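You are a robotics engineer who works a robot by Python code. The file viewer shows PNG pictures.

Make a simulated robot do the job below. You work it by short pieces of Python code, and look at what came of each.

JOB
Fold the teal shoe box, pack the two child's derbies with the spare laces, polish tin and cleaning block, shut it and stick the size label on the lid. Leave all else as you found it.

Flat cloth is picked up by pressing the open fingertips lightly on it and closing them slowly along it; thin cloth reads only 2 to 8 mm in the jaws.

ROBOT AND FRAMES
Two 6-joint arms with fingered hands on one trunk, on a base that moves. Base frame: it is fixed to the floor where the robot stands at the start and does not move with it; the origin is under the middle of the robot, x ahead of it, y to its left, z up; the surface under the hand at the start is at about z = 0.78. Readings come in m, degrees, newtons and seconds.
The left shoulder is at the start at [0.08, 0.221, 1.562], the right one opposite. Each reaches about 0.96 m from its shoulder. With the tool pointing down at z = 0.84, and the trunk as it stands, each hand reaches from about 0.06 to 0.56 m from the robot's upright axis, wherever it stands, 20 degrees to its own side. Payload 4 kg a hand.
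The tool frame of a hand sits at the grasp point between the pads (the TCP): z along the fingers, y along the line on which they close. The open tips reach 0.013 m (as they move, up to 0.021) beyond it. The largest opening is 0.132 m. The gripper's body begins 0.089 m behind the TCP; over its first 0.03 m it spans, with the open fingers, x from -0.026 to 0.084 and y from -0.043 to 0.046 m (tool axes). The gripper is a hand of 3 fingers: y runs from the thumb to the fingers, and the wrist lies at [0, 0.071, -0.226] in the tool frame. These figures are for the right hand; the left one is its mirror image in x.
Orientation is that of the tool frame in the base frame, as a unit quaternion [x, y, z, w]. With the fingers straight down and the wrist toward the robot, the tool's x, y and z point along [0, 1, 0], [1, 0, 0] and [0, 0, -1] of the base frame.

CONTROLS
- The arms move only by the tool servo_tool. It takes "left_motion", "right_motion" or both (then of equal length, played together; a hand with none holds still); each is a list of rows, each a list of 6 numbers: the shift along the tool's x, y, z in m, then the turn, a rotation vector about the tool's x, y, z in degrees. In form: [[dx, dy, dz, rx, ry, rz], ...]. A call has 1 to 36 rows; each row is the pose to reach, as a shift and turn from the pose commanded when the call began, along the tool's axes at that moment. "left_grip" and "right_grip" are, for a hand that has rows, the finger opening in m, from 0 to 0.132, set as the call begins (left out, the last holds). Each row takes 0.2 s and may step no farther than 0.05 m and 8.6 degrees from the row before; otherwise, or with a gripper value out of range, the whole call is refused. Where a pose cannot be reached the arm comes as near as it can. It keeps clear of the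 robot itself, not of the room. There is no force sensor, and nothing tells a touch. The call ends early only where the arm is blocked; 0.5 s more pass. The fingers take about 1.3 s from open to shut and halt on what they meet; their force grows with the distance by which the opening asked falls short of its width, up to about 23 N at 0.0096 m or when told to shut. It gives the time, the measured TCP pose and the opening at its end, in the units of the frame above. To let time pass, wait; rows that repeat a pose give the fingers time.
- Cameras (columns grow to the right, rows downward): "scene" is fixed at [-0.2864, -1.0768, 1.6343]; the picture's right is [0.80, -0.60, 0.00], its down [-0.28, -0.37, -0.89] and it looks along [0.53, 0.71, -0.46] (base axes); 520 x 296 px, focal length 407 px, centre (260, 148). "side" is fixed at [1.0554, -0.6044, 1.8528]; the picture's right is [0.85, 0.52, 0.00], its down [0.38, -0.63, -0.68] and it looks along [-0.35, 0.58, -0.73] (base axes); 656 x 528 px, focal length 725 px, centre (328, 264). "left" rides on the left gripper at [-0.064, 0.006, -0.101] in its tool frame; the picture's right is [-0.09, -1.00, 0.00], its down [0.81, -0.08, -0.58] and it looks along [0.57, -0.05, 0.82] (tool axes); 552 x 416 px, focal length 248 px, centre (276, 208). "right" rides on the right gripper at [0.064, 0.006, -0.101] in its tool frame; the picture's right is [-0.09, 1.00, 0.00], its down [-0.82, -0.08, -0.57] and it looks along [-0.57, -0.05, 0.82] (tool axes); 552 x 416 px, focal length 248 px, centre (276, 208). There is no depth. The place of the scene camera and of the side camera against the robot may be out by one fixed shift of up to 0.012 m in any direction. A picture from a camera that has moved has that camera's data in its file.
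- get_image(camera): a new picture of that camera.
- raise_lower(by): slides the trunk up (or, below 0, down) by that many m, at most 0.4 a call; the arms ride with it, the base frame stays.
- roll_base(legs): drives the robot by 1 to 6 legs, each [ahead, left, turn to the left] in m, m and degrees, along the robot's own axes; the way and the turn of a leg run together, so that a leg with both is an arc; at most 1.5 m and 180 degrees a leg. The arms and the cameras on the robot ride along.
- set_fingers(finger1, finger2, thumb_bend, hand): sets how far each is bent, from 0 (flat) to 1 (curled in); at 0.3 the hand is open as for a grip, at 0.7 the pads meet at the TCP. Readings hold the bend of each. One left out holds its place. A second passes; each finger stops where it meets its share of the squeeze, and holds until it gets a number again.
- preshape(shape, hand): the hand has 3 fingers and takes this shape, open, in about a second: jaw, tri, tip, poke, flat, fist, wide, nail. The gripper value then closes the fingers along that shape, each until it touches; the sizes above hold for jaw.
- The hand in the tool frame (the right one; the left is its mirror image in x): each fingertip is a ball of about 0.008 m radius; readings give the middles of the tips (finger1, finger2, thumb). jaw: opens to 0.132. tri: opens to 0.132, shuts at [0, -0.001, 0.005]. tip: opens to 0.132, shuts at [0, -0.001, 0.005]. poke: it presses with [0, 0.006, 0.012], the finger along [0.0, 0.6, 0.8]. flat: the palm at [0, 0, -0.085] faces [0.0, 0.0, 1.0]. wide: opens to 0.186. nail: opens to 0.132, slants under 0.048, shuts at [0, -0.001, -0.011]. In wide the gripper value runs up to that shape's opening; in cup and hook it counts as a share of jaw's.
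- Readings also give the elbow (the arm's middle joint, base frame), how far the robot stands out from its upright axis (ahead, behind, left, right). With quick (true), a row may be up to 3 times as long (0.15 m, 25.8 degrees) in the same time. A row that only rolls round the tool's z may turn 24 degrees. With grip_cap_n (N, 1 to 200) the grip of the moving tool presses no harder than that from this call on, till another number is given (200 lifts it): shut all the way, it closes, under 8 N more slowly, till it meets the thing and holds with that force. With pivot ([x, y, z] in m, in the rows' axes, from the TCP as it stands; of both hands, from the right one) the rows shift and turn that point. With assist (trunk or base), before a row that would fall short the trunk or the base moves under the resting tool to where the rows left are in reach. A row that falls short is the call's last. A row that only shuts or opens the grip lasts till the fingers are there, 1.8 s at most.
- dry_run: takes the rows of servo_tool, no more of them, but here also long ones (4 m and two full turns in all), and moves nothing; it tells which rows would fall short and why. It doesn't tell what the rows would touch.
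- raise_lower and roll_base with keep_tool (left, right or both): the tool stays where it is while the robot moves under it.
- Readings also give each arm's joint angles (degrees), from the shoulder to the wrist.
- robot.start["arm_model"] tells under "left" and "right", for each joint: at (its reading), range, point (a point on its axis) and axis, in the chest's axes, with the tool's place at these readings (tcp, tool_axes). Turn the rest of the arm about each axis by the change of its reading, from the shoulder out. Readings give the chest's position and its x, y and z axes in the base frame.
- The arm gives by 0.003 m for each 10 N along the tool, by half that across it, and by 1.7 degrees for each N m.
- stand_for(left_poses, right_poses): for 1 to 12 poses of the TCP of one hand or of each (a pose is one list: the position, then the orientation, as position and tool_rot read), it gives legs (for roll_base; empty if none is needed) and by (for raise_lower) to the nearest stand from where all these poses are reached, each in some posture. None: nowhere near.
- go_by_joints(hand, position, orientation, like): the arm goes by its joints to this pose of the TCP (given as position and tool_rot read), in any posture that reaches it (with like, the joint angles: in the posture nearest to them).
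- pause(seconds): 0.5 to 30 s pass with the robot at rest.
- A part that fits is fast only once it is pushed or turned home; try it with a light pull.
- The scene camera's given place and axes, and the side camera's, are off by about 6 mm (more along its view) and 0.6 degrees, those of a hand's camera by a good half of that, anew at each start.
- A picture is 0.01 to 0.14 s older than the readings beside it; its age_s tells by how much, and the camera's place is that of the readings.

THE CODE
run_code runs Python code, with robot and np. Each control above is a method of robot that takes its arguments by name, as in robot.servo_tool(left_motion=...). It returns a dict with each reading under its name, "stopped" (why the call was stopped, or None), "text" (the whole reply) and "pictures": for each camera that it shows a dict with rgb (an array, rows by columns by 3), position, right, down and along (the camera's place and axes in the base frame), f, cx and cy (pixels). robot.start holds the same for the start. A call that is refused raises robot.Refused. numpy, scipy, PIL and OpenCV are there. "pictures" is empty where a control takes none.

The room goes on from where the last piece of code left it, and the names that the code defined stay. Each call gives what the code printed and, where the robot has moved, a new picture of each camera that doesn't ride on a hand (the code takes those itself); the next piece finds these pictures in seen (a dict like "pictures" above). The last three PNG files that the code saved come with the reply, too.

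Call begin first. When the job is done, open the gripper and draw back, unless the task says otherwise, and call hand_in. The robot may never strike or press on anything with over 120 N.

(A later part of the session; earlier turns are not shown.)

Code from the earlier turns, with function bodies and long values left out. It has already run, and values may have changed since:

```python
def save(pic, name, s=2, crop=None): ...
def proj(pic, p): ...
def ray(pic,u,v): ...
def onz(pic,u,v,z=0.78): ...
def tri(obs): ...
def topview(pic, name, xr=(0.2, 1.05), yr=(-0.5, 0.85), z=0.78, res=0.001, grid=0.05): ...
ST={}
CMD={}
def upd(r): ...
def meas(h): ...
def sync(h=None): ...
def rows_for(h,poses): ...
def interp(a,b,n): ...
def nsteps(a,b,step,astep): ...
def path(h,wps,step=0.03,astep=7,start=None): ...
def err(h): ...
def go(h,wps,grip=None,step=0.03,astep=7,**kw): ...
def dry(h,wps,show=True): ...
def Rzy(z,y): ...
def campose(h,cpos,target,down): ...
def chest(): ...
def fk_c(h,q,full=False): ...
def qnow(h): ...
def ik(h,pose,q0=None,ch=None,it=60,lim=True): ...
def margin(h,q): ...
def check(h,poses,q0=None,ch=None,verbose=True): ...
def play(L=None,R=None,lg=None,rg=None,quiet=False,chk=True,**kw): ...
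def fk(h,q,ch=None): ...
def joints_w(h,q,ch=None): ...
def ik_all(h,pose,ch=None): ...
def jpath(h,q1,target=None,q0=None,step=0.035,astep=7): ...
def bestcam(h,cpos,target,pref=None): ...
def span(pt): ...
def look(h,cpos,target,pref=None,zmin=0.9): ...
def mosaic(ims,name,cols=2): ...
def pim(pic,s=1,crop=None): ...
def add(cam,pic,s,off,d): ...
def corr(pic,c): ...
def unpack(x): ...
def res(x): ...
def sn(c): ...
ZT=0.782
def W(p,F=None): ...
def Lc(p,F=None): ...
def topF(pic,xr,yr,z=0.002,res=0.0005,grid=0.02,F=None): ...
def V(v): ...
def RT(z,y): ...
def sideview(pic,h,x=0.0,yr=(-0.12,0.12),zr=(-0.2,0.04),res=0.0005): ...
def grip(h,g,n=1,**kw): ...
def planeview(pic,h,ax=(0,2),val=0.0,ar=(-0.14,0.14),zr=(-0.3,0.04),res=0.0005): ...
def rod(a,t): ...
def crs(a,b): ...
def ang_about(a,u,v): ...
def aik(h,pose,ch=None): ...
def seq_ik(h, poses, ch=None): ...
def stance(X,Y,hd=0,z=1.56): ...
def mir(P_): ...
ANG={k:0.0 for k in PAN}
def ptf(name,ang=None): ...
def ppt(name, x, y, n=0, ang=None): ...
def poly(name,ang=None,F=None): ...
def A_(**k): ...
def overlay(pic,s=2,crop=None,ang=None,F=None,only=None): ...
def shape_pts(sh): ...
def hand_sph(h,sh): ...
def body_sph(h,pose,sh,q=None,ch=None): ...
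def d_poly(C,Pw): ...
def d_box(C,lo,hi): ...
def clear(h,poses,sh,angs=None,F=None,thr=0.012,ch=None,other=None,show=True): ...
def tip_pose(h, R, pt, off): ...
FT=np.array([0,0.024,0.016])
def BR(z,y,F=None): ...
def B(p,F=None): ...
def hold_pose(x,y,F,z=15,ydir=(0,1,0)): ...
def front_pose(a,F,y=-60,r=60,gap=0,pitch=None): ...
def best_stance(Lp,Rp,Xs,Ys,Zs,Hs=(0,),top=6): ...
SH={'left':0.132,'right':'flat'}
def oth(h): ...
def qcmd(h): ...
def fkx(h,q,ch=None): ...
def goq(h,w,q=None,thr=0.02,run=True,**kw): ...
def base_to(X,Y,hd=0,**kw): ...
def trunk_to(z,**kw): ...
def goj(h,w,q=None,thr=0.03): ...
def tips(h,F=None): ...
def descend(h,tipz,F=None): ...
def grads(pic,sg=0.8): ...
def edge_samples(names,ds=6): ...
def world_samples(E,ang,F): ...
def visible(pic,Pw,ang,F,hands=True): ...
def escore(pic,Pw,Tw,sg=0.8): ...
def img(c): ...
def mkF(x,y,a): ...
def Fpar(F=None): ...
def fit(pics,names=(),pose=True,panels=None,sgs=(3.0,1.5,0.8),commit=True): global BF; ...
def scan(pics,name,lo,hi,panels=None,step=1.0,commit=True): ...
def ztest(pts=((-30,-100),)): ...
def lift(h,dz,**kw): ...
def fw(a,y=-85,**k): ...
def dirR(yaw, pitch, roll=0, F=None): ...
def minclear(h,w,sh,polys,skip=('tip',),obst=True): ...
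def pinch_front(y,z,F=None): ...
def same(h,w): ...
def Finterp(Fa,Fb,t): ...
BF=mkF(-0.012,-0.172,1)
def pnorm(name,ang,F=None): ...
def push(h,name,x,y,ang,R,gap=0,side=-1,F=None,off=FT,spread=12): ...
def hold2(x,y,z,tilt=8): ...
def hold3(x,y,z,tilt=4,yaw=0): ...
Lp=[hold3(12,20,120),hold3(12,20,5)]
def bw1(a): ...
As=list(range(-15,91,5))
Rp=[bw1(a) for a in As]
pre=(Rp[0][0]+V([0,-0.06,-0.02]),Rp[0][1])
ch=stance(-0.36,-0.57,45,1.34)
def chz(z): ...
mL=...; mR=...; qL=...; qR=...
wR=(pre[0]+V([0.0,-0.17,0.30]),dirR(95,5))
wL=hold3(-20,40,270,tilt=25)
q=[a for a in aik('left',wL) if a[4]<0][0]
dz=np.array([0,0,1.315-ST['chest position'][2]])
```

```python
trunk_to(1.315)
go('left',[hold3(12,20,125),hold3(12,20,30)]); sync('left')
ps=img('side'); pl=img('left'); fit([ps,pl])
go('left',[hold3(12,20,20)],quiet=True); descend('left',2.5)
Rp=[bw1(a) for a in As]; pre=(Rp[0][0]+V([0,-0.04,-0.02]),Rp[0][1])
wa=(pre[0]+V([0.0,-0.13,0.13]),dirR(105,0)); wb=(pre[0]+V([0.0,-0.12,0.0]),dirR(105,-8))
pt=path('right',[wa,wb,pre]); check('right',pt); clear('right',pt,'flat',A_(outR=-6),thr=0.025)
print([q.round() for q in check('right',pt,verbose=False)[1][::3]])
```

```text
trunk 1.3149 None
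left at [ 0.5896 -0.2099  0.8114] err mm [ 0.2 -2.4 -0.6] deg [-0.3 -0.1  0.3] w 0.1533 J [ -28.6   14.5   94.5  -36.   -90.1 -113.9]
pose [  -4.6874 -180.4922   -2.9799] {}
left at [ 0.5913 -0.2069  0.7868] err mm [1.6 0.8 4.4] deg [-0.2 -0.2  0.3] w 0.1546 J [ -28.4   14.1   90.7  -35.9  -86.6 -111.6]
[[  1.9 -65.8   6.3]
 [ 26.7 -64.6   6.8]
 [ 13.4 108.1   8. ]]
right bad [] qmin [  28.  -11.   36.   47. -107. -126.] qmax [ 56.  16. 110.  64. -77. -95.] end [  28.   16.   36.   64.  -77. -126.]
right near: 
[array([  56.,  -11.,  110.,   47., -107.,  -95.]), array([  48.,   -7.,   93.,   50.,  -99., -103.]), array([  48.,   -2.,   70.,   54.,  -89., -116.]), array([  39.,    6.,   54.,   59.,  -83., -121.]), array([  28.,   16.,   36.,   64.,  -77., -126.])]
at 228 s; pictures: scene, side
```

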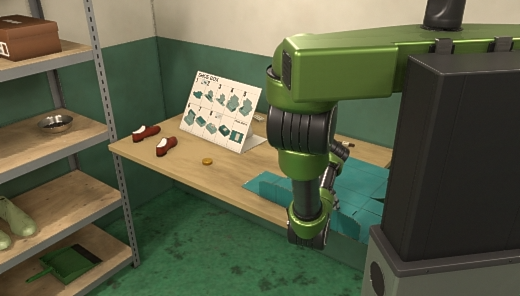

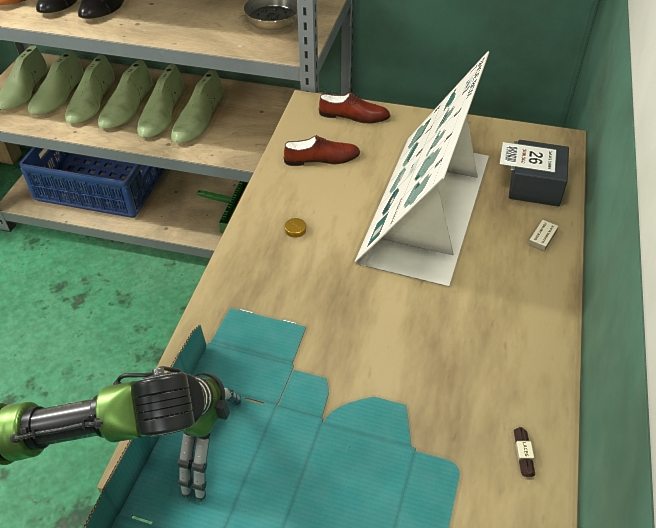

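```python
play(R=pt); sync('right'); print(tips('right').round(1))
play(R=path('right',Rp[:13],step=0.01)); print('L',err('left'),tips('right').round(1))
ANG['back']=45; ps=img('side'); pr_=img('right'); pl=img('left')
mosaic([overlay(pr_,1.5),overlay(pl,1.5)],'h.png'); overlay(ps,2,crop=(30,200,530,528)).save('s.png')
```

```text
right at [ 0.763  -0.3467  0.7077] err mm [ 0.  -0.4 -0.1] deg [ 0. -0.  0.] w 0.0 J [  28.    15.7   37.2   64.   -77.9 -125.9]
[[ 129.9 -153.4  -46.3]
 [ 152.3 -141.5  -47.3]
 [ 147.6 -159.   -52.3]]
right at [ 0.7524 -0.3045  0.7887] err mm [ 0.1 -0.3 -3.4] deg [ 0.1 -0.3 -0. ] w 0.0 J [  21.     9.5   70.5   51.1  -87.5 -101.2]
L (array([0.0013, 0.0022, 0.0084]), array([-0.1501, -0.0599,  0.2972])) [[ 127.7 -106.3   26.5]
 [ 147.9  -93.9   27.8]
 [ 145.1 -111.5   27.4]]
at 236 s; pictures: scene, side, h.png, s.png
```

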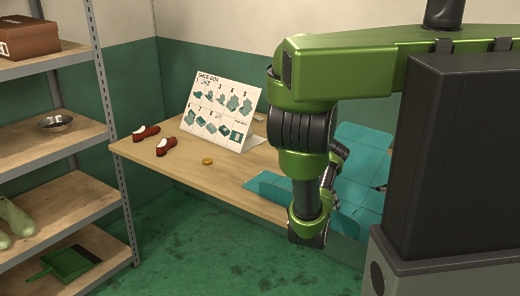

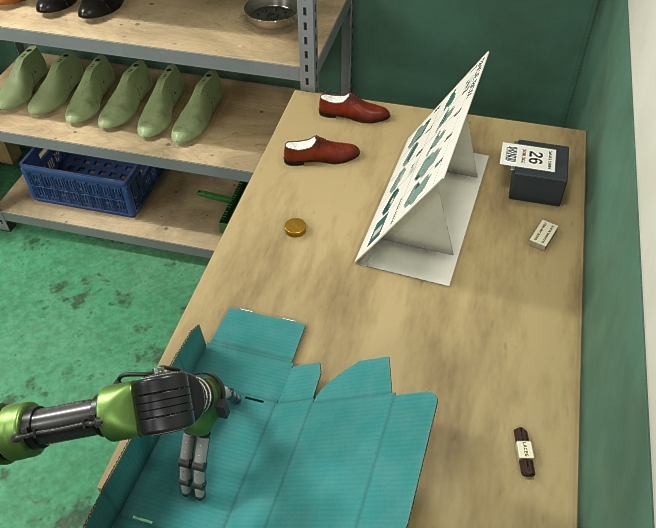

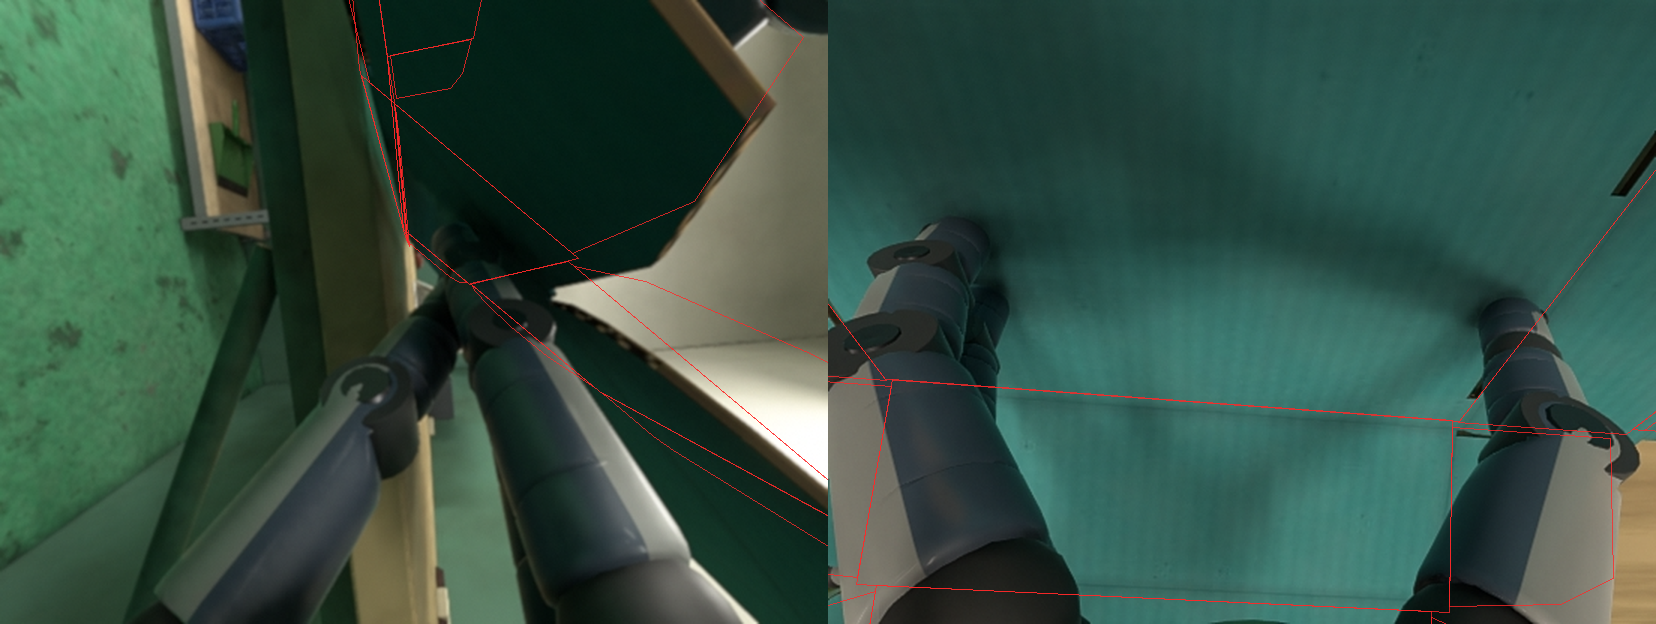

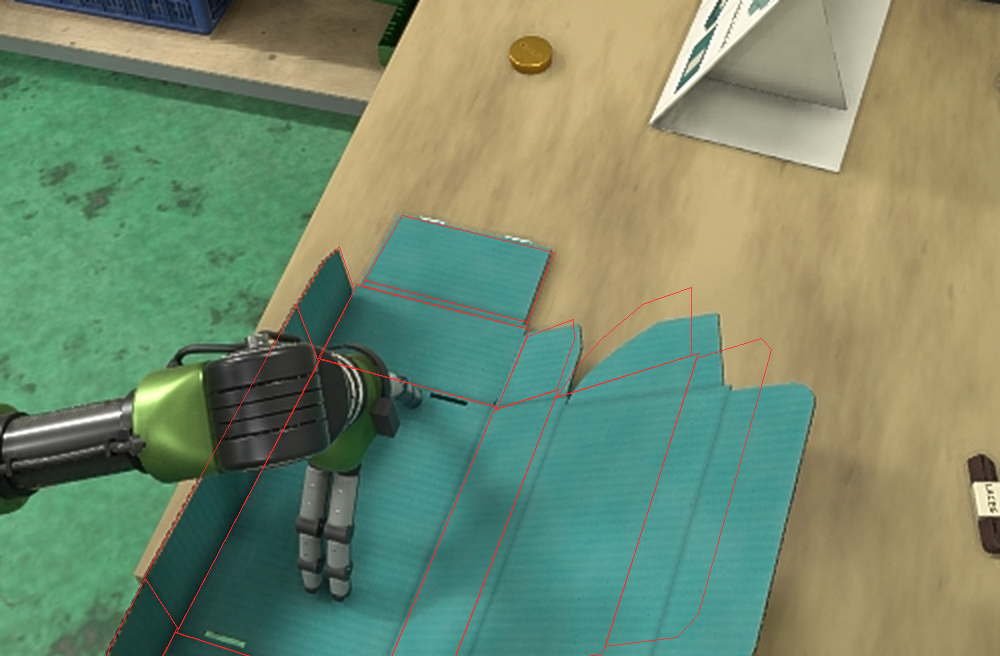

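```python
play(R=path('right',Rp[13:]+[bw1(94)],step=0.008)); print('L',err('left'),tips('right').round(1))
ps=img('side'); ANG['back']=88; fit([ps],['back','lid']); a1=overlay(ps,2,crop=(30,200,530,528))
play(R=path('right',[bw1(a) for a in range(85,29,-10)],step=0.01)); upd(robot.pause(seconds=1))
ps=img('side'); scan([ps],'back',20,80,['back','lid','tuck','wL','ebL']); fit([ps],['back','lid'])
mosaic([a1,overlay(ps,2,crop=(30,200,530,528))],'s.png',1)
```

```text
right at [ 0.7181 -0.3179  0.829 ] err mm [ 1.3  1.5 -1.3] deg [ 0.1 -0.1 -0.4] w 0.0 J [ 14.    1.7  98.9  32.2 -97.4 -82.6]
L (array([ 0.0011, -0.0001,  0.0048]), array([-0.3958,  0.2561, -0.3912])) [[  88.6 -105.8   61.9]
 [ 108.4  -93.4   61.7]
 [ 105.1 -110.4   65.8]]
pose [  -6.8887 -182.8572   -3.8964] {'back': np.float64(88.0), 'lid': np.float64(0.2)}
right at [ 0.7525 -0.3069  0.7812] err mm [-0.2  1.4 -0.8] deg [ 0.1 -0.1 -0.2] w 0.0 J [  21.7    8.5   68.4   54.1  -84.9 -102.6]
back [(45.0, 2.73), (75.0, 2.57), (27.0, 1.91), (67.0, 1.66)]
pose [  -6.587  -180.8465   -3.8677] {'back': np.float64(47.8), 'lid': np.float64(-4.5)}
at 243 s; pictures: scene, side, s.png
```

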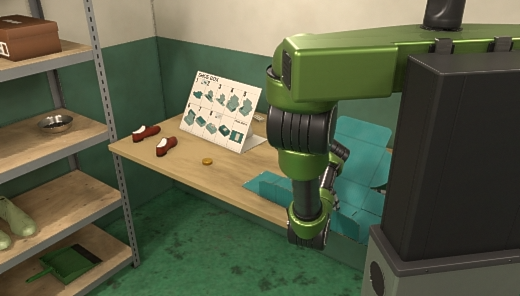

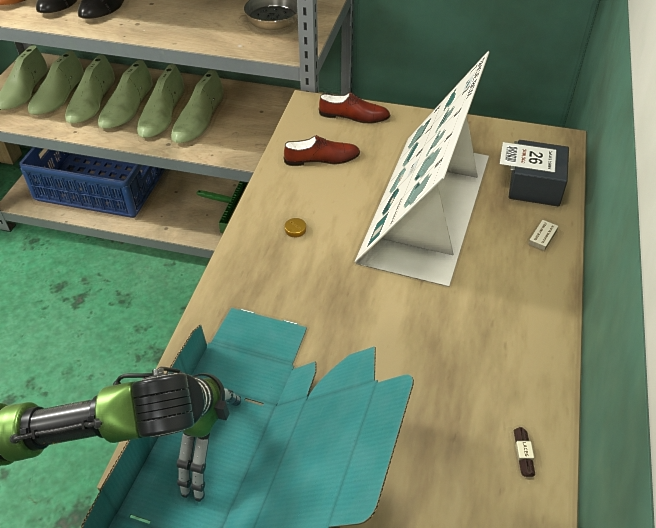

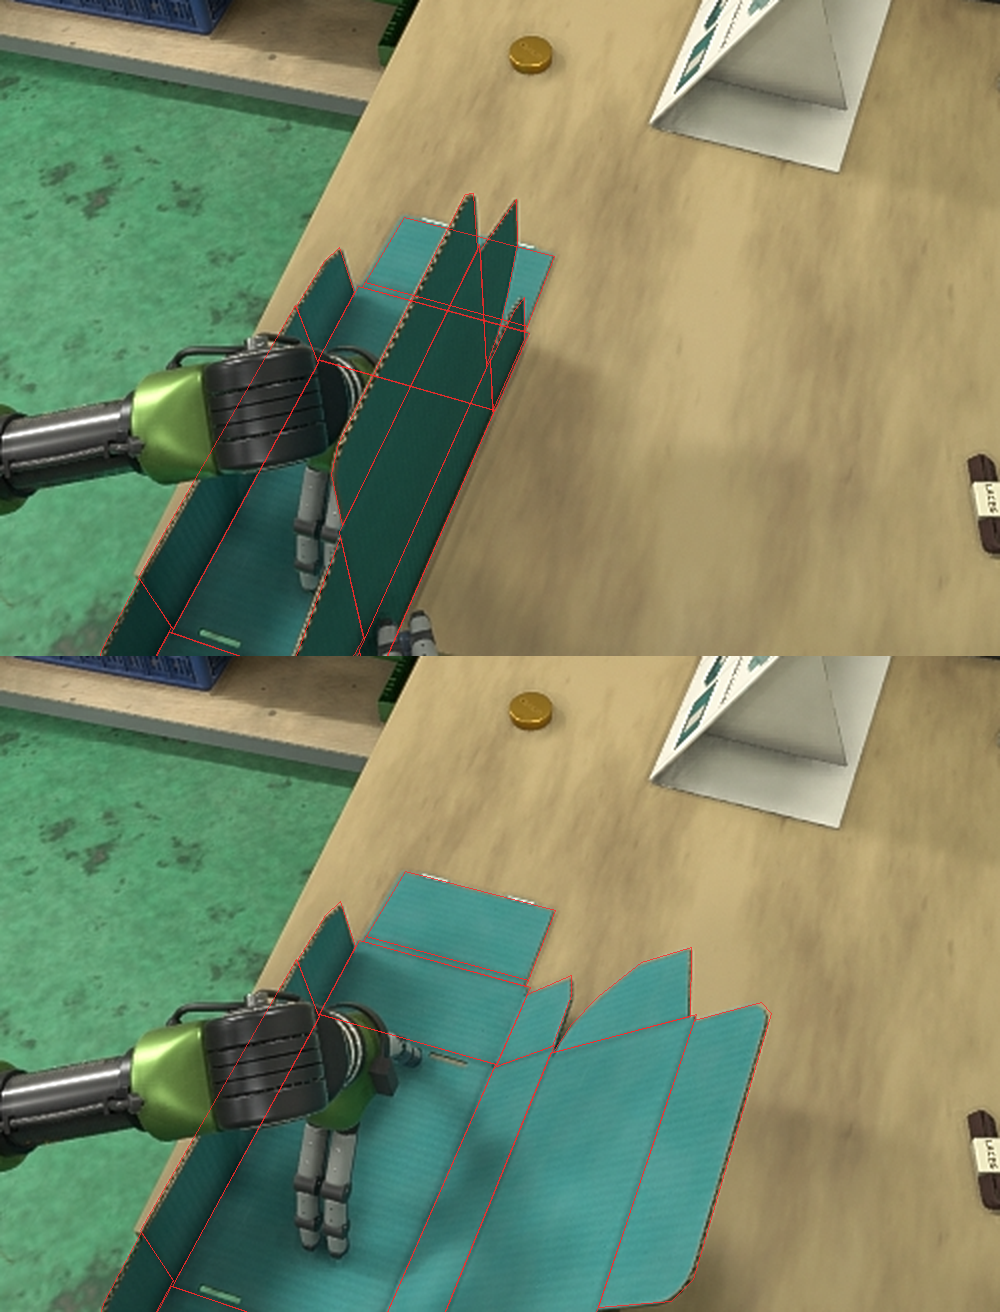

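```python
F3=mkF(0.0,-0.128,0)
polys=[poly(n,A_(back=b,lid=l),F3) for b,l in ((100,1),(118,3),(135,5)) for n in ('back','lid','tuck','wR','ebR')]+[poly(n,ANG,F3) for n in ('front','efR')]
out=[]
for x in (-45,-30,-15):
  for y in (-118,):
    for yaw in (50,60,70,80,90,100,110):
      for pitch in (22,26,30,35):
        for roll in (-60,-40,-20,0,20,40,60):
            w=tip_pose('left',dirR(yaw,pitch,roll,F3),B([x,y,10+12*abs(np.sin(np.radians(roll)))*0.85],F3),FT)
            S_,L_=hand_sph('left','flat'); C=w[0]+w[1].apply(S_[:,:3]); low=min((C[:,2]-ZT-S_[:,3])[[l in('th','palm','cam','wrist') for l in L_]])
            out.append((round(minclear('left',w,'flat',polys)*1000,1),x,y,yaw,pitch,roll,round(low*1000)))
out=[o for o in out if o[-1]>=6]; out.sort(reverse=True)
for o in out[:14]: print(np.array(o))
for h in ('left','right'):
    for yd in (1,-1):
        ps_=[(B([-83,0,z],F),BR([0,0,-1],[yd,0,0],F)) for F,z in ((BF,120),(BF,55),(F3,55),(F3,120))]
        for z in (1.315,1.45):
            m,qs=seq_ik(h,ps_,chz(z)); print(h,yd,z,round(m,1),None if qs is None else (qs[0].round(),qs[-1].round()))
```

```text
[  18.7  -30.  -118.    90.    30.    20.    10. ]
[  18.1  -30.  -118.    90.    26.   -40.    12. ]
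[  16.8  -15.  -118.    80.    26.   -40.    12. ]
[  16.4  -15.  -118.    90.    30.    20.    10. ]
[  16.4  -30.  -118.    80.    30.   -20.    10. ]
[  16.  -30. -118.   80.   30.  -40.   15.]
[  15.4  -30.  -118.    80.    26.   -40.    12. ]
[  15.1  -45.  -118.   100.    26.   -40.    12. ]
[  15.  -15. -118.   80.   22.  -60.   15.]
[  15.  -30. -118.   80.   22.  -60.   15.]
[  14.9  -15.  -118.    80.    30.   -20.    10. ]
[  14.9  -30.  -118.    80.    35.     0.     9. ]
[  14.8  -15.  -118.    80.    30.    20.    10. ]
[  14.6  -15.  -118.    70.    26.   -40.    12. ]
left 1 1.315 -38.1 (array([-22.,  21., 101., 140., 153., 122.]), array([-17.,  25.,  95., 142., 151., 123.]))
left 1 1.45 -20.2 (array([-22.,  15.,  86., 156., 135., 141.]), array([-17.,  20.,  79., 156., 133., 141.]))
left -1 1.315 13.1 (array([-12.,   4., 124.,  23., -94., 152.]), array([ -7.,   8., 119.,  24., -93., 151.]))
left -1 1.45 28.9 (array([-12.,  -3., 108.,  24., -73., 142.]), array([ -7.,   1., 103.,  25., -73., 141.]))
right 1 1.315 -3.3 (array([ -31.,   26.,   93.,   46., -118.,  102.]), array([ -31.,   34.,   80.,   44., -117.,   96.]))
right 1 1.45 11.8 (array([ -31.,   21.,   77.,   40., -103.,   87.]), array([ -31.,   31.,   62.,   39., -101.,   81.]))
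right -1 1.315 -0.5 (array([ -46.,   25.,   94.,  -45., -115., -106.]), array([ -46.,   31.,   84.,  -43., -110., -107.]))
right -1 1.45 14.7 (array([ -46.,   20.,   79.,  -41., -100.,  -92.]), array([-46.,  28.,  67., -40., -94., -93.]))
at 243 s; pictures: none, as the robot has not moved
```

```python
pt=path('right',[(CMD['right'][0]+V([0.03,-0.16,0.0]),None)]); clear('right',pt,'flat'); play(R=pt)
lift('left',0.02,quiet=True); upd(robot.preshape(shape='jaw',hand='left')); grip('left',0.045); SH['left']=0.045
go('left',[hold3(-30,20,170,tilt=15)])
w=(B([-70,20,170]),BR([0.1,0,-1],[-1,0,0])); print(aik('left',w))
pt=goq('left',w,same('left',w),run=False)
```

```text
right near: 
right at [ 0.828  -0.4496  0.7809] err mm [-0.3  2.9 -1.1] deg [ 0.  -0.2 -0.3] w 0.0 J [  44.1    7.7   69.8   48.2 -102.2 -115.8]
left at [ 0.5473 -0.2171  0.9526] err mm [-0.1  1.2  0.6] deg [ 0.  -0.  -0.1] w 0.0442 J [ -24.    12.   122.7  -30.6 -101.3 -124.7]
[array([  -8.3169,    9.006 ,  126.6097, -151.9506,   96.7887,  -27.1297]), array([ -8.3169,   9.006 , 126.6097,  28.0572, -96.7976, 152.8642])]
left near: 
[ -24.   12.  122.  -30. -101. -125.] [ -8.   9. 127.  28. -97. 153.] 51
at 250 s; pictures: scene, side
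```

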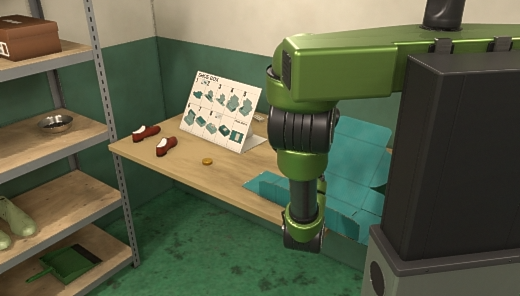

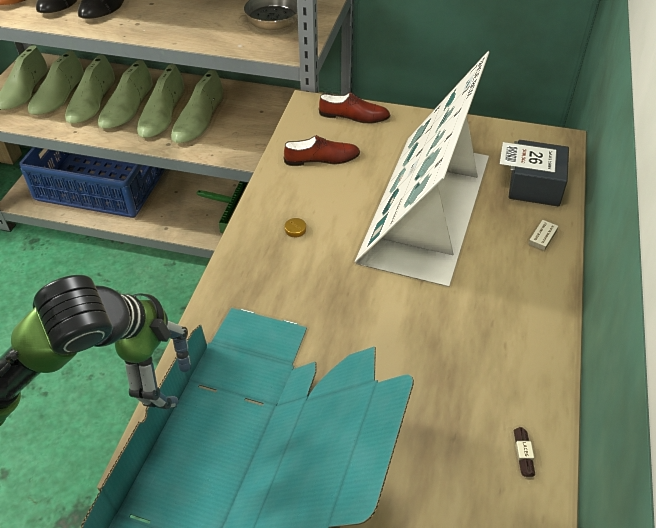

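```python
goq('left',w,same('left',w))
ps=img('side'); fit([ps],['back','lid']); scan([ps],'front',70,100,['front','efL','efR'])
def pinch_front(y,z,F=None):
    x=-81-(z-4)*np.tan(np.radians(90-ANG['front'])); return (B([x,y,z],F),BR([0,0,-1],[-1,0,0],F))
go('left',[pinch_front(20,115)]); sync('left'); go('left',[pinch_front(20,55)],step=0.015)
grip('left',0.0,grip_cap_n=14); SH['left']=0.0; print(tips('left').round(1))
F3=mkF(0.0,-0.125,3)
play(L=[pinch_front(20,56,Finterp(BF,F3,t)) for t in np.linspace(0,1,10)]+[pinch_front(20,55,F3)])
grip('left',0.045,grip_cap_n=200); SH['left']=0.045; lift('left',0.07,quiet=True)
BF=mkF(0,-0.128,-1); ps=img('side'); pl=img('left'); fit([ps,pl],['back','lid']); scan([ps,pl],'front',70,100,['front','efL','efR'])
overlay(ps,2,crop=(30,200,530,528)).save('s.png')
```

```text
left at [ 0.5085 -0.2255  0.9523] err mm [0.  1.9 0.3] deg [0.1 0.1 0.1] w 0.0442 J [ -8.6   8.9 126.9  27.8 -97.  153. ]
pose [  -6.7391 -180.9143   -3.8977] {'back': np.float64(47.8), 'lid': np.float64(-4.4)}
front [(85.0, 3.44), (80.0, 2.57), (100.0, 1.9)]
left at [ 0.4883 -0.2306  0.8951] err mm [ 0.1  1.6 -1.9] deg [ 0.  -0.  -0.1] w 0.0442 J [ -8.8   4.4 123.   24.6 -94.2 149.1]
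left at [ 0.4933 -0.2312  0.8375] err mm [-0.  -0.2  0.5] deg [ 0.   0.  -0.1] w 0.0442 J [ -9.5   0.7 116.6  24.2 -84.7 145.4]
[[-90.9  32.4  50.1]
 [-90.1   7.2  51.6]
 [-76.7  20.2  51.8]]
left at [ 0.4839 -0.1861  0.8385] err mm [-0.1  0.   1.5] deg [0.  0.  0.1] w 0.0 J [ -5.5   4.7 112.1  22.7 -83.2 147.7]
pose [   3.8451 -131.4062   -0.6281] {'back': np.float64(48.8), 'lid': np.float64(-6.5)}
front [(85.0, 3.85), (100.0, 2.2)]
at 271 s; pictures: scene, side, s.png
```

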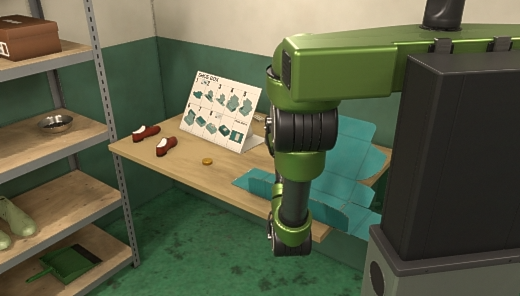

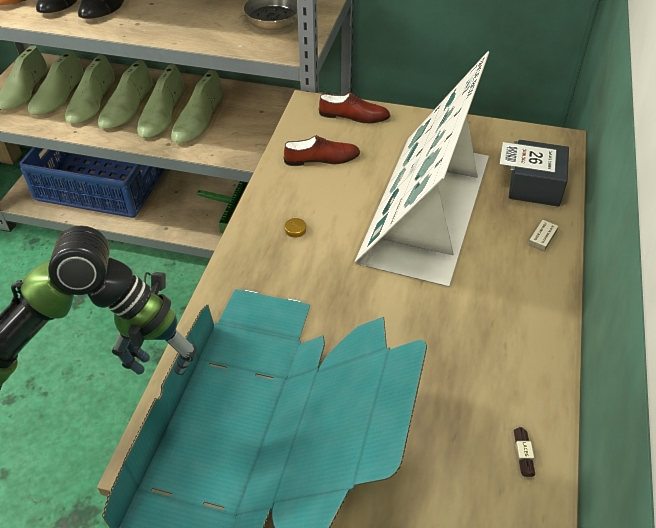

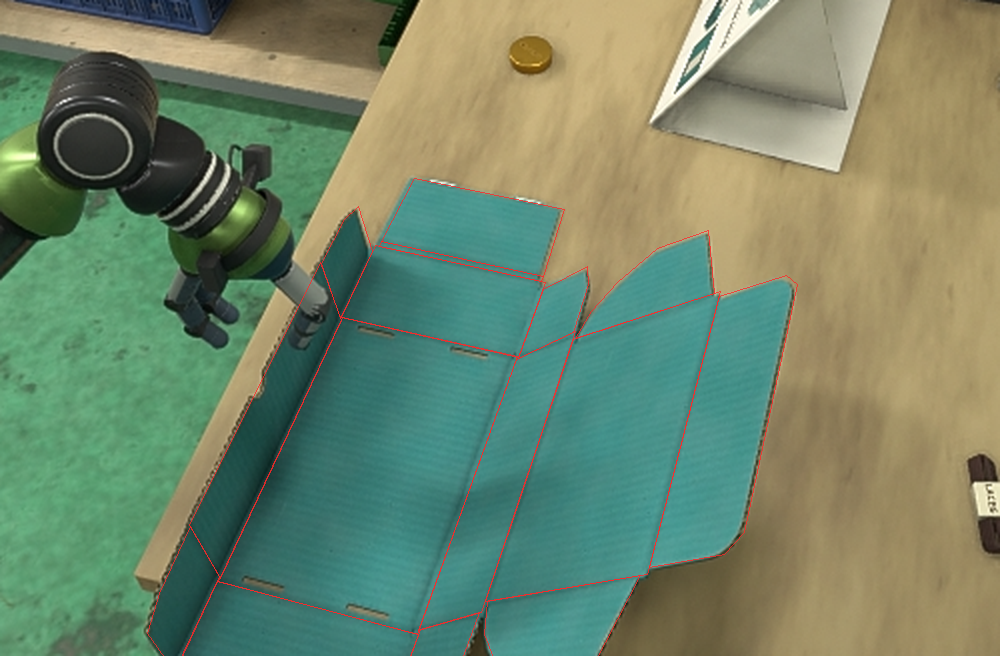

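```python
def shold(z,back=0,x=-30,y=-118,yaw=81,pitch=33,roll=0):
    R=dirR(yaw,pitch,roll); w=tip_pose('left',R,B([x,y,z]),FT); return (w[0]-R.apply([0,0,back]),R)
def bw2(a,y=-104):
    R=dirR(np.interp(a,[40,90,137],[122,125,130]),np.interp(a,[40,50,90,137],[-3,0,18,35]),0)
    return push('right','back',81+66,y,A_(back=a),R)
As=list(range(35,141,5)); Rp=[bw2(a) for a in As]; pre=(Rp[0][0]+V([0.02,-0.10,0.0]),Rp[0][1])
Lp=[shold(40,0.10),shold(5)]
o=best_stance(Lp,[pre]+Rp,(-0.2,-0.28,-0.36,-0.44),(-0.57,-0.65,-0.72),(1.44,1.38,1.32,1.26),(30,45,60,75),top=10)
print([x for x in o if x[3:5]==(-0.36,-0.57) and x[6]==45])
for X,Y,z,hd in [o[0][3:]]:
    ch=stance(X,Y,hd,z); print(seq_ik('left',Lp,ch)[1].round(),seq_ik('right',[pre]+Rp,ch)[1][[0,4,10,-1]].round())
    AA=[A_(back=max(a,48),lid=np.interp(a,[48,90,140],[-5,0,5])) for a in [0]+As]
    clear('right',[pre]+Rp,'flat',AA,ch=ch,other=(Lp[1],'flat')); clear('left',[Lp[1]]*len(AA),'flat',AA,ch=ch,thr=0.02)
```

```text
[28.5  28.5  31.7  -0.2  -0.72  1.44 75.  ]
[25.6  25.6  25.7  -0.28 -0.65  1.44 75.  ]
[25.2  25.2  33.8  -0.2  -0.65  1.44 75.  ]
[23.3  23.3  32.7  -0.2  -0.65  1.44 60.  ]
[22.5  22.5  26.5  -0.28 -0.57  1.44 75.  ]
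[20.2  20.2  25.3  -0.2  -0.57  1.44 75.  ]
[19.6  19.6  27.7  -0.28 -0.57  1.44 60.  ]
[19.   19.   22.5  -0.28 -0.72  1.38 75.  ]
[18.8  18.8  24.8  -0.2  -0.72  1.38 75.  ]
[18.4  18.4  33.3  -0.2  -0.57  1.44 60.  ]
[(np.float64(0.7), np.float64(0.7), np.float64(10.6), -0.36, -0.57, 1.32, 45), (np.float64(-8.5), np.float64(-8.5), np.float64(1.4), -0.36, -0.57, 1.26, 45), (-999, np.float64(19.6), -999, -0.36, -0.57, 1.44, 45), (-999, np.float64(10.0), -999, -0.36, -0.57, 1.38, 45)]
[[-60.  -8. 101. -15. -87.  66.]
 [-49.   1.  76. -15. -68.  58.]] [[  44.    1.   55.   58.  -70. -118.]
 [  27.    5.   56.   58.  -60. -105.]
 [  21.   -2.   78.   37.  -67.  -82.]
 [   4.   -4.   91.   13.  -80.  -60.]]
right near: table-th -2@1, back-f1tip -0@21, back-f1 1@4, ebR-f1 3@4, lid-f1tip 4@22, wR-f1tip 7@22, ebR-f1tip 7@22, lid-f1 8@13, wR-f1 9@14, back-f2tip 12@22, other-cam 23@22
left near: base-f1tip -5@0, base-f2tip -5@0, table-f1tip -3@0, table-f2tip -3@0, outR-f1tip -0@0, outR-th 1@0, base-f1 1@0, base-f2 1@0, outR-f1 2@0, outR-thtip 2@0, base-thtip 2@0, outR-f2 3@0, outR-f2tip 3@0, table-f1 3@0, table-f2 3@0, table-th 4@0, table-thtip 4@0, inR-th 5@0, base-th 6@0, inR-palm 13@0, wR-f1 16@22, efR-palm 16@0, wR-palm 16@22
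at 271 s; pictures: none, as the robot has not moved
```

```python
go('right',[(CMD['right'][0]+V([-0.04,-0.15,0.03]),dirR(100,5))])
trunk_to(1.44); base_to(-0.2,-0.66,72)
print(Lc(meas('left')[0]),Lc(meas('right')[0]),qnow('left'),qnow('right'))
upd(robot.preshape(shape='flat',hand='left')); SH['left']='flat'
w=shold(130,0.07); pt=goq('left',w,same('left',w),run=False)
pt=path('left',[shold(50,0.05),shold(22)],start=w); check('left',pt,same('left',w)); clear('left',pt,'flat',thr=0.015,other=(CMD['right'],'flat'))
```

```text
right at [ 0.8336 -0.6049  0.8099] err mm [-0.4  2.7 -2.1] deg [ 0.  -0.1 -0.1] w 0.0 J [  72.    -5.7   95.6   39.  -114.5 -117.4]
trunk 1.4372 None
base [-0.1973 -0.6658  0.6562] [0.5396, -0.7536, 89.1]
[-0.1669 -0.1265  0.2516] [ 0.2505 -0.4824  0.1515] [ -5.2   9.7 119.1  22.7 -94.3 152.2] [  71.9   -5.7   96.    39.2 -114.8 -117.1]
left near: 
[ -5.  10. 118.  23. -94. 152.] [ -64.   -9.  115.  -16. -100.   69.] 22
left bad [] qmin [-63.  -9.  86. -16. -97.  66.] qmax [-55.  -5. 111. -16. -74.  70.] end [-55.  -5.  86. -16. -74.  66.]
left near: base-f1tip 12@6, base-f2tip 12@6, outR-f1tip 13@6, table-f1tip 14@6, table-f2tip 14@6, outR-f2tip 15@6
at 279 s; pictures: scene, side
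```

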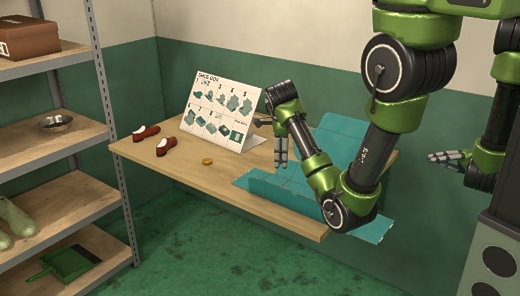

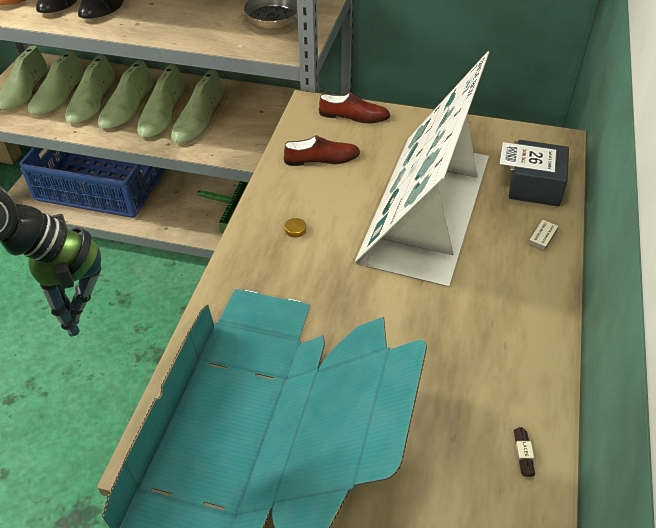

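```python
print(ST['left_fingertips'],ST['right_fingertips'])
def ftip(h): return np.mean(ST[h+'_fingertips'][:2],0)
goq('left',w,same('left',w)); print(ST['left_fingertips'])
def shold(z,back=0,x=-32,y=-116,yaw=81,pitch=34,roll=0):
    R=dirR(yaw,pitch,roll); w=tip_pose('left',R,B([x,y,z]),ftip('left')); return (w[0]-R.apply([0,0,back]),R)
go('left',[shold(50,0.05),shold(22)]); sync('left'); print(tips('left').round(1))
for z in (10,6,3,0):
    go('left',[shold(z)],step=0.005); print(z,tips('left').round(1)[:,2],ST['left_fingertips'])
```

```text
[[-0.012, 0.0233, 0.0158], [0.0124, 0.0229, 0.0171], [0.0004, 0.021, 0.0031]] [[0.0121, 0.0236, 0.0159], [-0.0117, 0.0215, 0.0158], [0.0006, 0.0211, 0.0027]]
left at [ 0.5928 -0.3868  0.938 ] err mm [ 0.5 -0.  -0.7] deg [-0.  -0.1 -0.2] w 0.0001 J [ -64.7   -8.9  115.1  -16.7 -100.4   69.2]
[[-0.012, 0.0233, 0.0158], [0.0124, 0.0229, 0.0171], [0.0006, 0.0195, 0.0027]]
left at [ 0.5828 -0.3268  0.7947] err mm [0.4 0.4 0.7] deg [ 0.2 -0.2  0. ] w 0.0001 J [-54.2  -4.7  87.1 -14.8 -75.1  65.6]
[[ -19.6 -118.1   23.3]
 [ -43.5 -113.4   22.2]
 [ -34.1 -128.9   27.4]]
left at [ 0.5835 -0.3267  0.7802] err mm [ 1.1  0.5 -1.8] deg [ 0.1 -0.1 -0.1] w 0.0001 J [-54.2  -4.2  84.3 -14.9 -73.   66.2]
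10 [ 8.7  9.7 13.9] [[-0.012, 0.0233, 0.0158], [0.0116, 0.0247, 0.016], [0.0, 0.021, 0.003]]
left at [ 0.5832 -0.3271  0.7774] err mm [1.2 0.2 0.4] deg [ 0.3 -0.2  0. ] w 0.0001 J [-54.4  -4.1  83.7 -15.2 -72.3  66.6]
6 [ 7.   7.  10.7] [[-0.0113, 0.0251, 0.0168], [0.0116, 0.0247, 0.016], [-0.0001, 0.0201, 0.0026]]
left at [ 0.5843 -0.3286  0.7747] err mm [ 1.8 -0.4  1.2] deg [ 0.8 -0.2 -0.1] w 0.0001 J [-54.7  -4.   83.1 -15.6 -71.7  67.2]
3 [ 5.8  5.8 10.9] [[-0.0126, 0.0258, 0.0156], [0.0119, 0.0261, 0.0158], [-0.0004, 0.0227, 0.0015]]
left at [ 0.5842 -0.3269  0.7777] err mm [2.2 1.4 8.4] deg [ 1.7 -0.3  0.2] w 0.0001 J [-54.9  -3.9  82.6 -16.4 -71.   67.9]
0 [ 7.9  7.2 13.9] [[-0.0122, 0.0242, 0.0155], [0.0125, 0.024, 0.0161], [0.0, 0.0222, 0.001]]
at 289 s; pictures: scene, side
```

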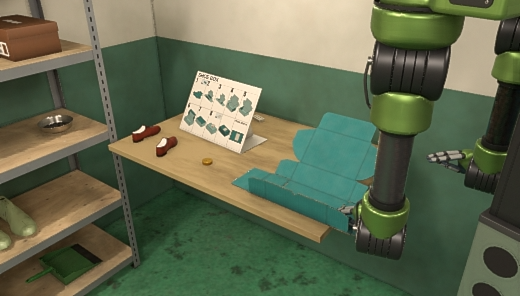

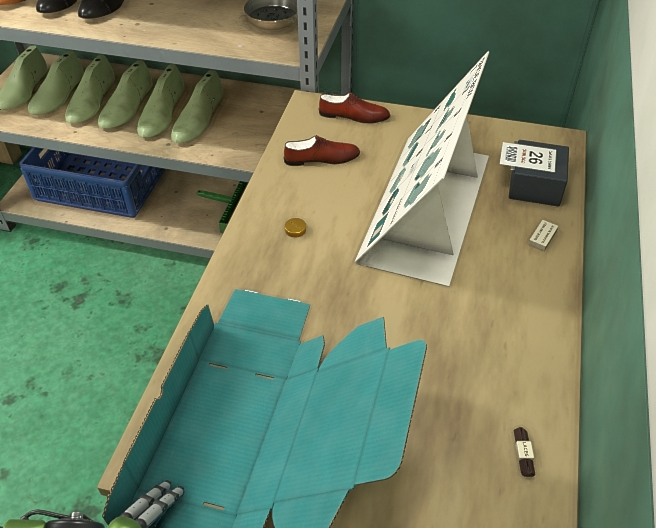

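```python
FT=ftip('right')
def push(h,name,x,y,ang,R,gap=0,side=-1,F=None,off=None,spread=12):
    off=ftip(h) if off is None else off
    n=pnorm(name,ang,F); e=9.0+gap+spread*abs(n@R.apply([1,0,0]))
    return tip_pose(h,R,W(ppt(name,x,y,side*e,ang),F or BF),off)
def bw2(a,y=-104):
    R=dirR(np.interp(a,[40,90,137],[120,125,132]),np.interp(a,[40,50,90,137],[5,5,18,35]),np.interp(a,[90,137],[0,10]))
    return push('right','back',81+66,y,A_(back=a),R)
As=list(range(42,143,4)); Rp=[bw2(a) for a in As]; pre=(Rp[0][0]+V([0.03,-0.10,0.0]),Rp[0][1])
AA=[A_(back=max(a,48),lid=np.interp(a,[48,90,140],[-5,0,5])) for a in [0]+As]
clear('right',[pre]+Rp,'flat',AA,other=(meas('left'),'flat'))
pt=path('right',[(pre[0]+V([0.03,-0.04,0.03]),pre[1]),pre]); clear('right',pt,'flat',other=(meas('left'),'flat'),thr=0.02)
r=dry('right',[pt[-2],pre]+Rp[::2]+[Rp[-1]])
play(R=pt); sync('right')
play(R=path('right',Rp[:16],step=0.012)); print('L',err('left'),tips('right').round(1))
ps=img('side'); ANG.update(back=98,lid=1); fit([ps],['back','lid']); overlay(ps,2,crop=(30,200,530,528)).save('s.png')
```

```text
right near: back-f1tip -1@3, back-f1 -1@3, ebR-f1 0@3, lid-f1tip 2@26, wR-f1tip 6@26, lid-f1 6@5, wR-f1 7@3, ebR-f1tip 8@13, back-f2tip 9@26, back-thtip 11@3, table-th 12@1, other-cam 27@26
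right near: 
every row is in reach
right fingertips at the last pose, as now bent (base frame): [[0.634, -0.278, 0.837], [0.649, -0.26, 0.833], [0.652, -0.275, 0.842]]
right at [ 0.8126 -0.3393  0.795 ] err mm [0.5 0.2 0.8] deg [ 0.2 -0.2 -0.1] w 0.0 J [  47.1   -7.9   73.5   46.6  -76.1 -111. ]
right at [ 0.7066 -0.2689  0.8374] err mm [0.6 1.9 0.8] deg [ 0.1  0.  -0.5] w 0.0 J [ 16.   -9.2  93.2  27.4 -77.  -72.9]
L (array([0.0024, 0.0024, 0.0098]), array([ 2.1879, -0.3617,  0.3731])) [[  76.9 -109.2   69.6]
 [  96.5  -95.7   68.8]
 [  93.7 -112.8   73.9]]
pose [   1.5241 -135.2278   -0.7176] {'back': np.float64(97.8), 'lid': np.float64(-0.2)}
at 297 s; pictures: scene, side, s.png
```

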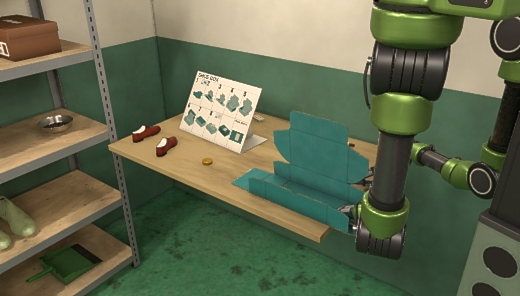

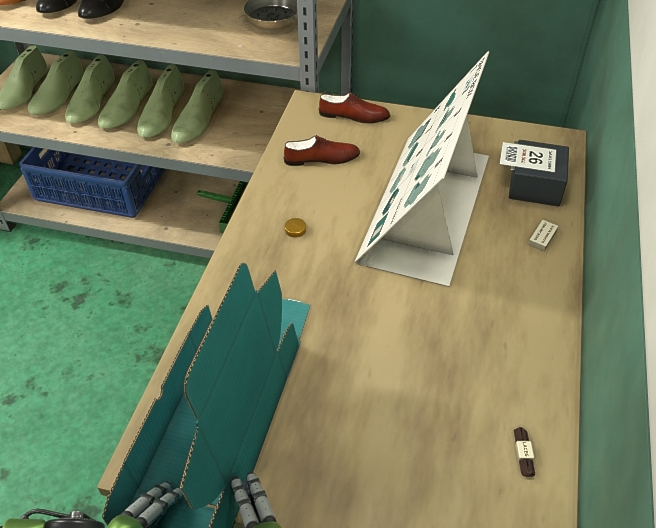

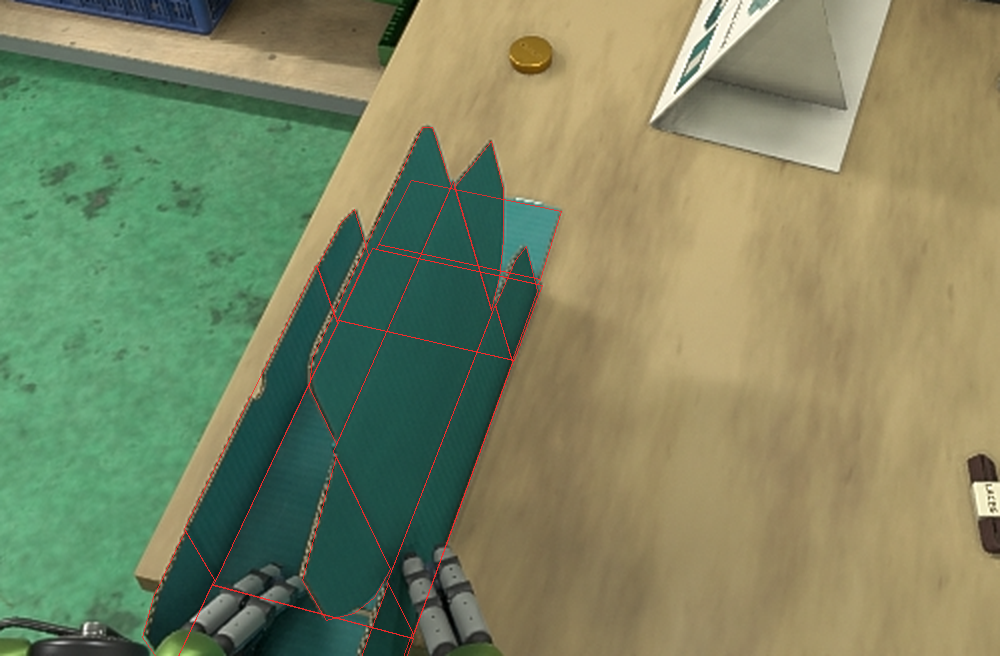

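```python
play(R=path('right',[bw2(a) for a in range(104,139,3)],step=0.012)); print('L',err('left'),tips('right').round(1))
ps=img('side'); ANG.update(back=134,lid=4); fit([ps],['back','lid']); a1=overlay(ps,2,crop=(30,150,430,528))
upd(robot.pause(seconds=2))
play(R=path('right',[bw2(a) for a in range(130,69,-6)],step=0.012)); upd(robot.pause(seconds=2))
ps=img('side'); ANG.update(lid=0); scan([ps],'back',70,110,['back','lid','tuck','wL','ebL','wR']); fit([ps],['back','lid'])
mosaic([a1,overlay(ps,2,crop=(30,150,430,528))],'s.png',2)
```

```text
right at [ 0.6671 -0.2866  0.8317] err mm [1.9 2.5 1.4] deg [ 0.2  0.1 -0.4] w 0.0 J [  5.   -8.3  97.4  16.8 -88.1 -57.7]
L (array([0.0016, 0.0028, 0.0099]), array([ 2.1879, -0.3617,  0.3731])) [[  35.7 -108.6   61. ]
 [  54.8  -95.3   56.5]
 [  52.1 -110.7   65.3]]
pose [   2.2431 -132.7312   -0.4701] {'back': np.float64(130.7), 'lid': np.float64(2.5)}
right at [ 0.7349 -0.2593  0.8198] err mm [-1.3  0.9 -0.4] deg [-0.1  0.3 -0.1] w 0.0 J [ 23.9  -7.   81.7  40.3 -68.5 -87.4]
back [(77.0, 4.2), (98.0, 2.73), (110.0, 2.02), (89.0, 1.86)]
pose [   1.3945 -133.5567   -0.6862] {'back': np.float64(76.1), 'lid': np.float64(0.2)}
at 307 s; pictures: scene, side, s.png
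```

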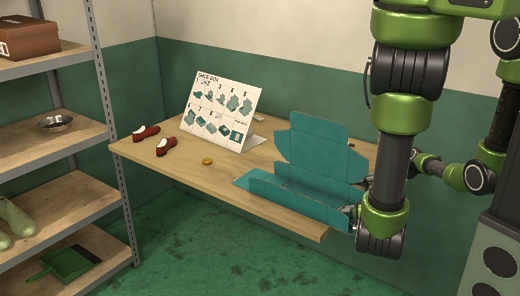

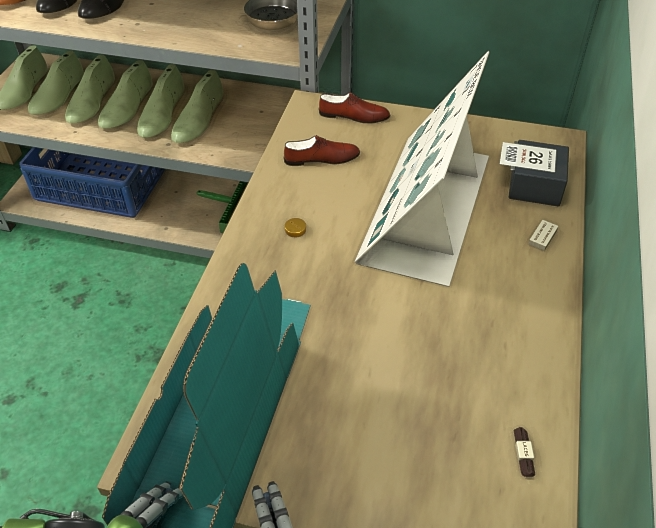

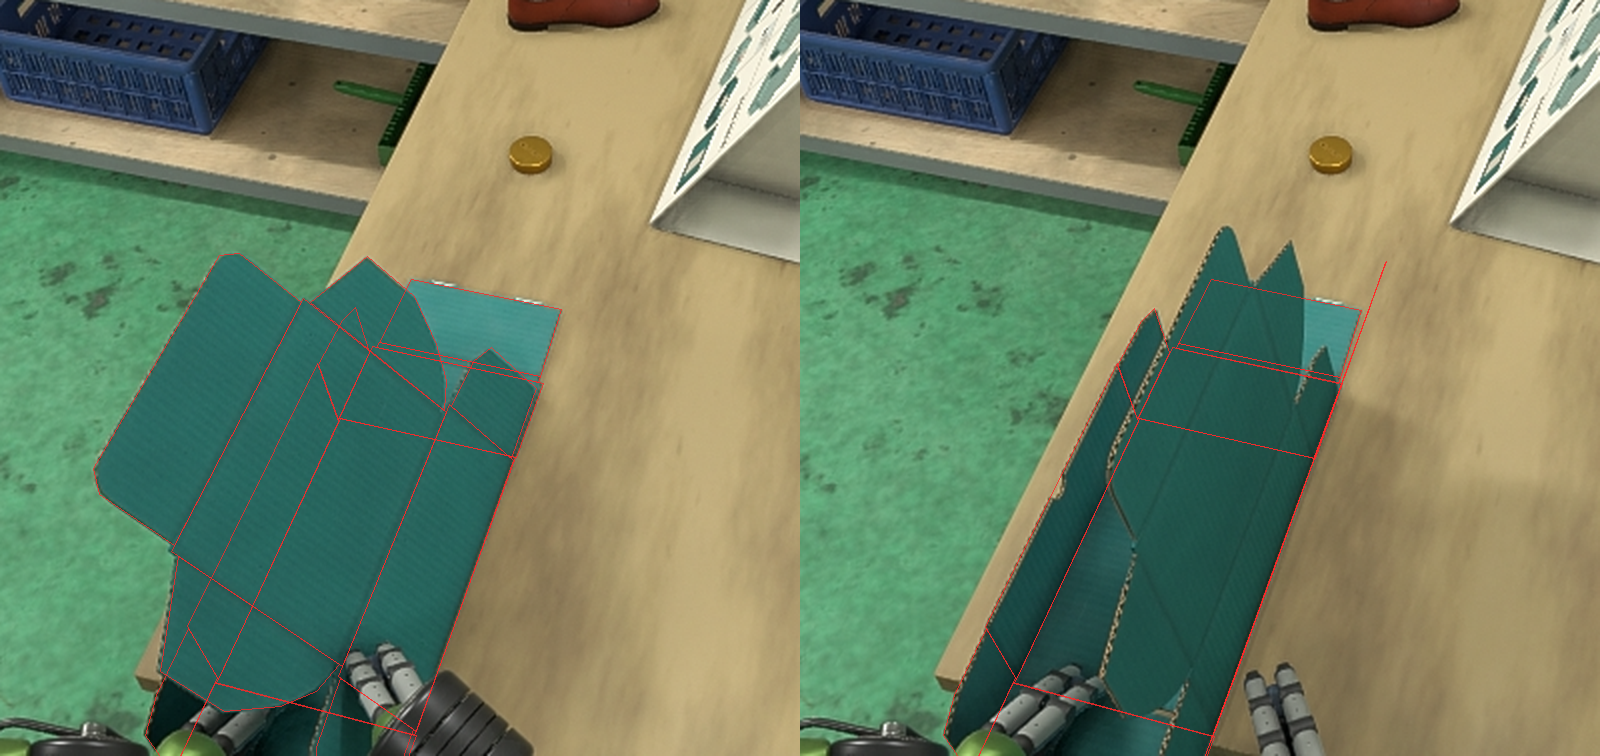

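```python
ANG.update(back=98,lid=0); fit([ps],['back','lid','front'],sgs=(1.5,0.8))
upd(robot.pause(seconds=20)); ps=img('side'); fit([ps],['back','lid','front'],sgs=(1.5,0.8))
upd(robot.pause(seconds=20)); ps=img('side'); fit([ps],['back','lid','front'],sgs=(1.5,0.8))
mosaic([overlay(img('left'),1.5),overlay(img('right'),1.5)],'h.png')
```

```text
pose [   1.6741 -135.7871   -0.649 ] {'back': np.float64(97.4), 'lid': np.float64(0.4), 'front': np.float64(86.5)}
pose [   1.6653 -135.7536   -0.6466] {'back': np.float64(97.3), 'lid': np.float64(0.5), 'front': np.float64(86.4)}
pose [   1.7021 -135.4342   -0.7357] {'back': np.float64(97.3), 'lid': np.float64(0.5), 'front': np.float64(84.6)}
at 347 s; pictures: scene, side, h.png
```

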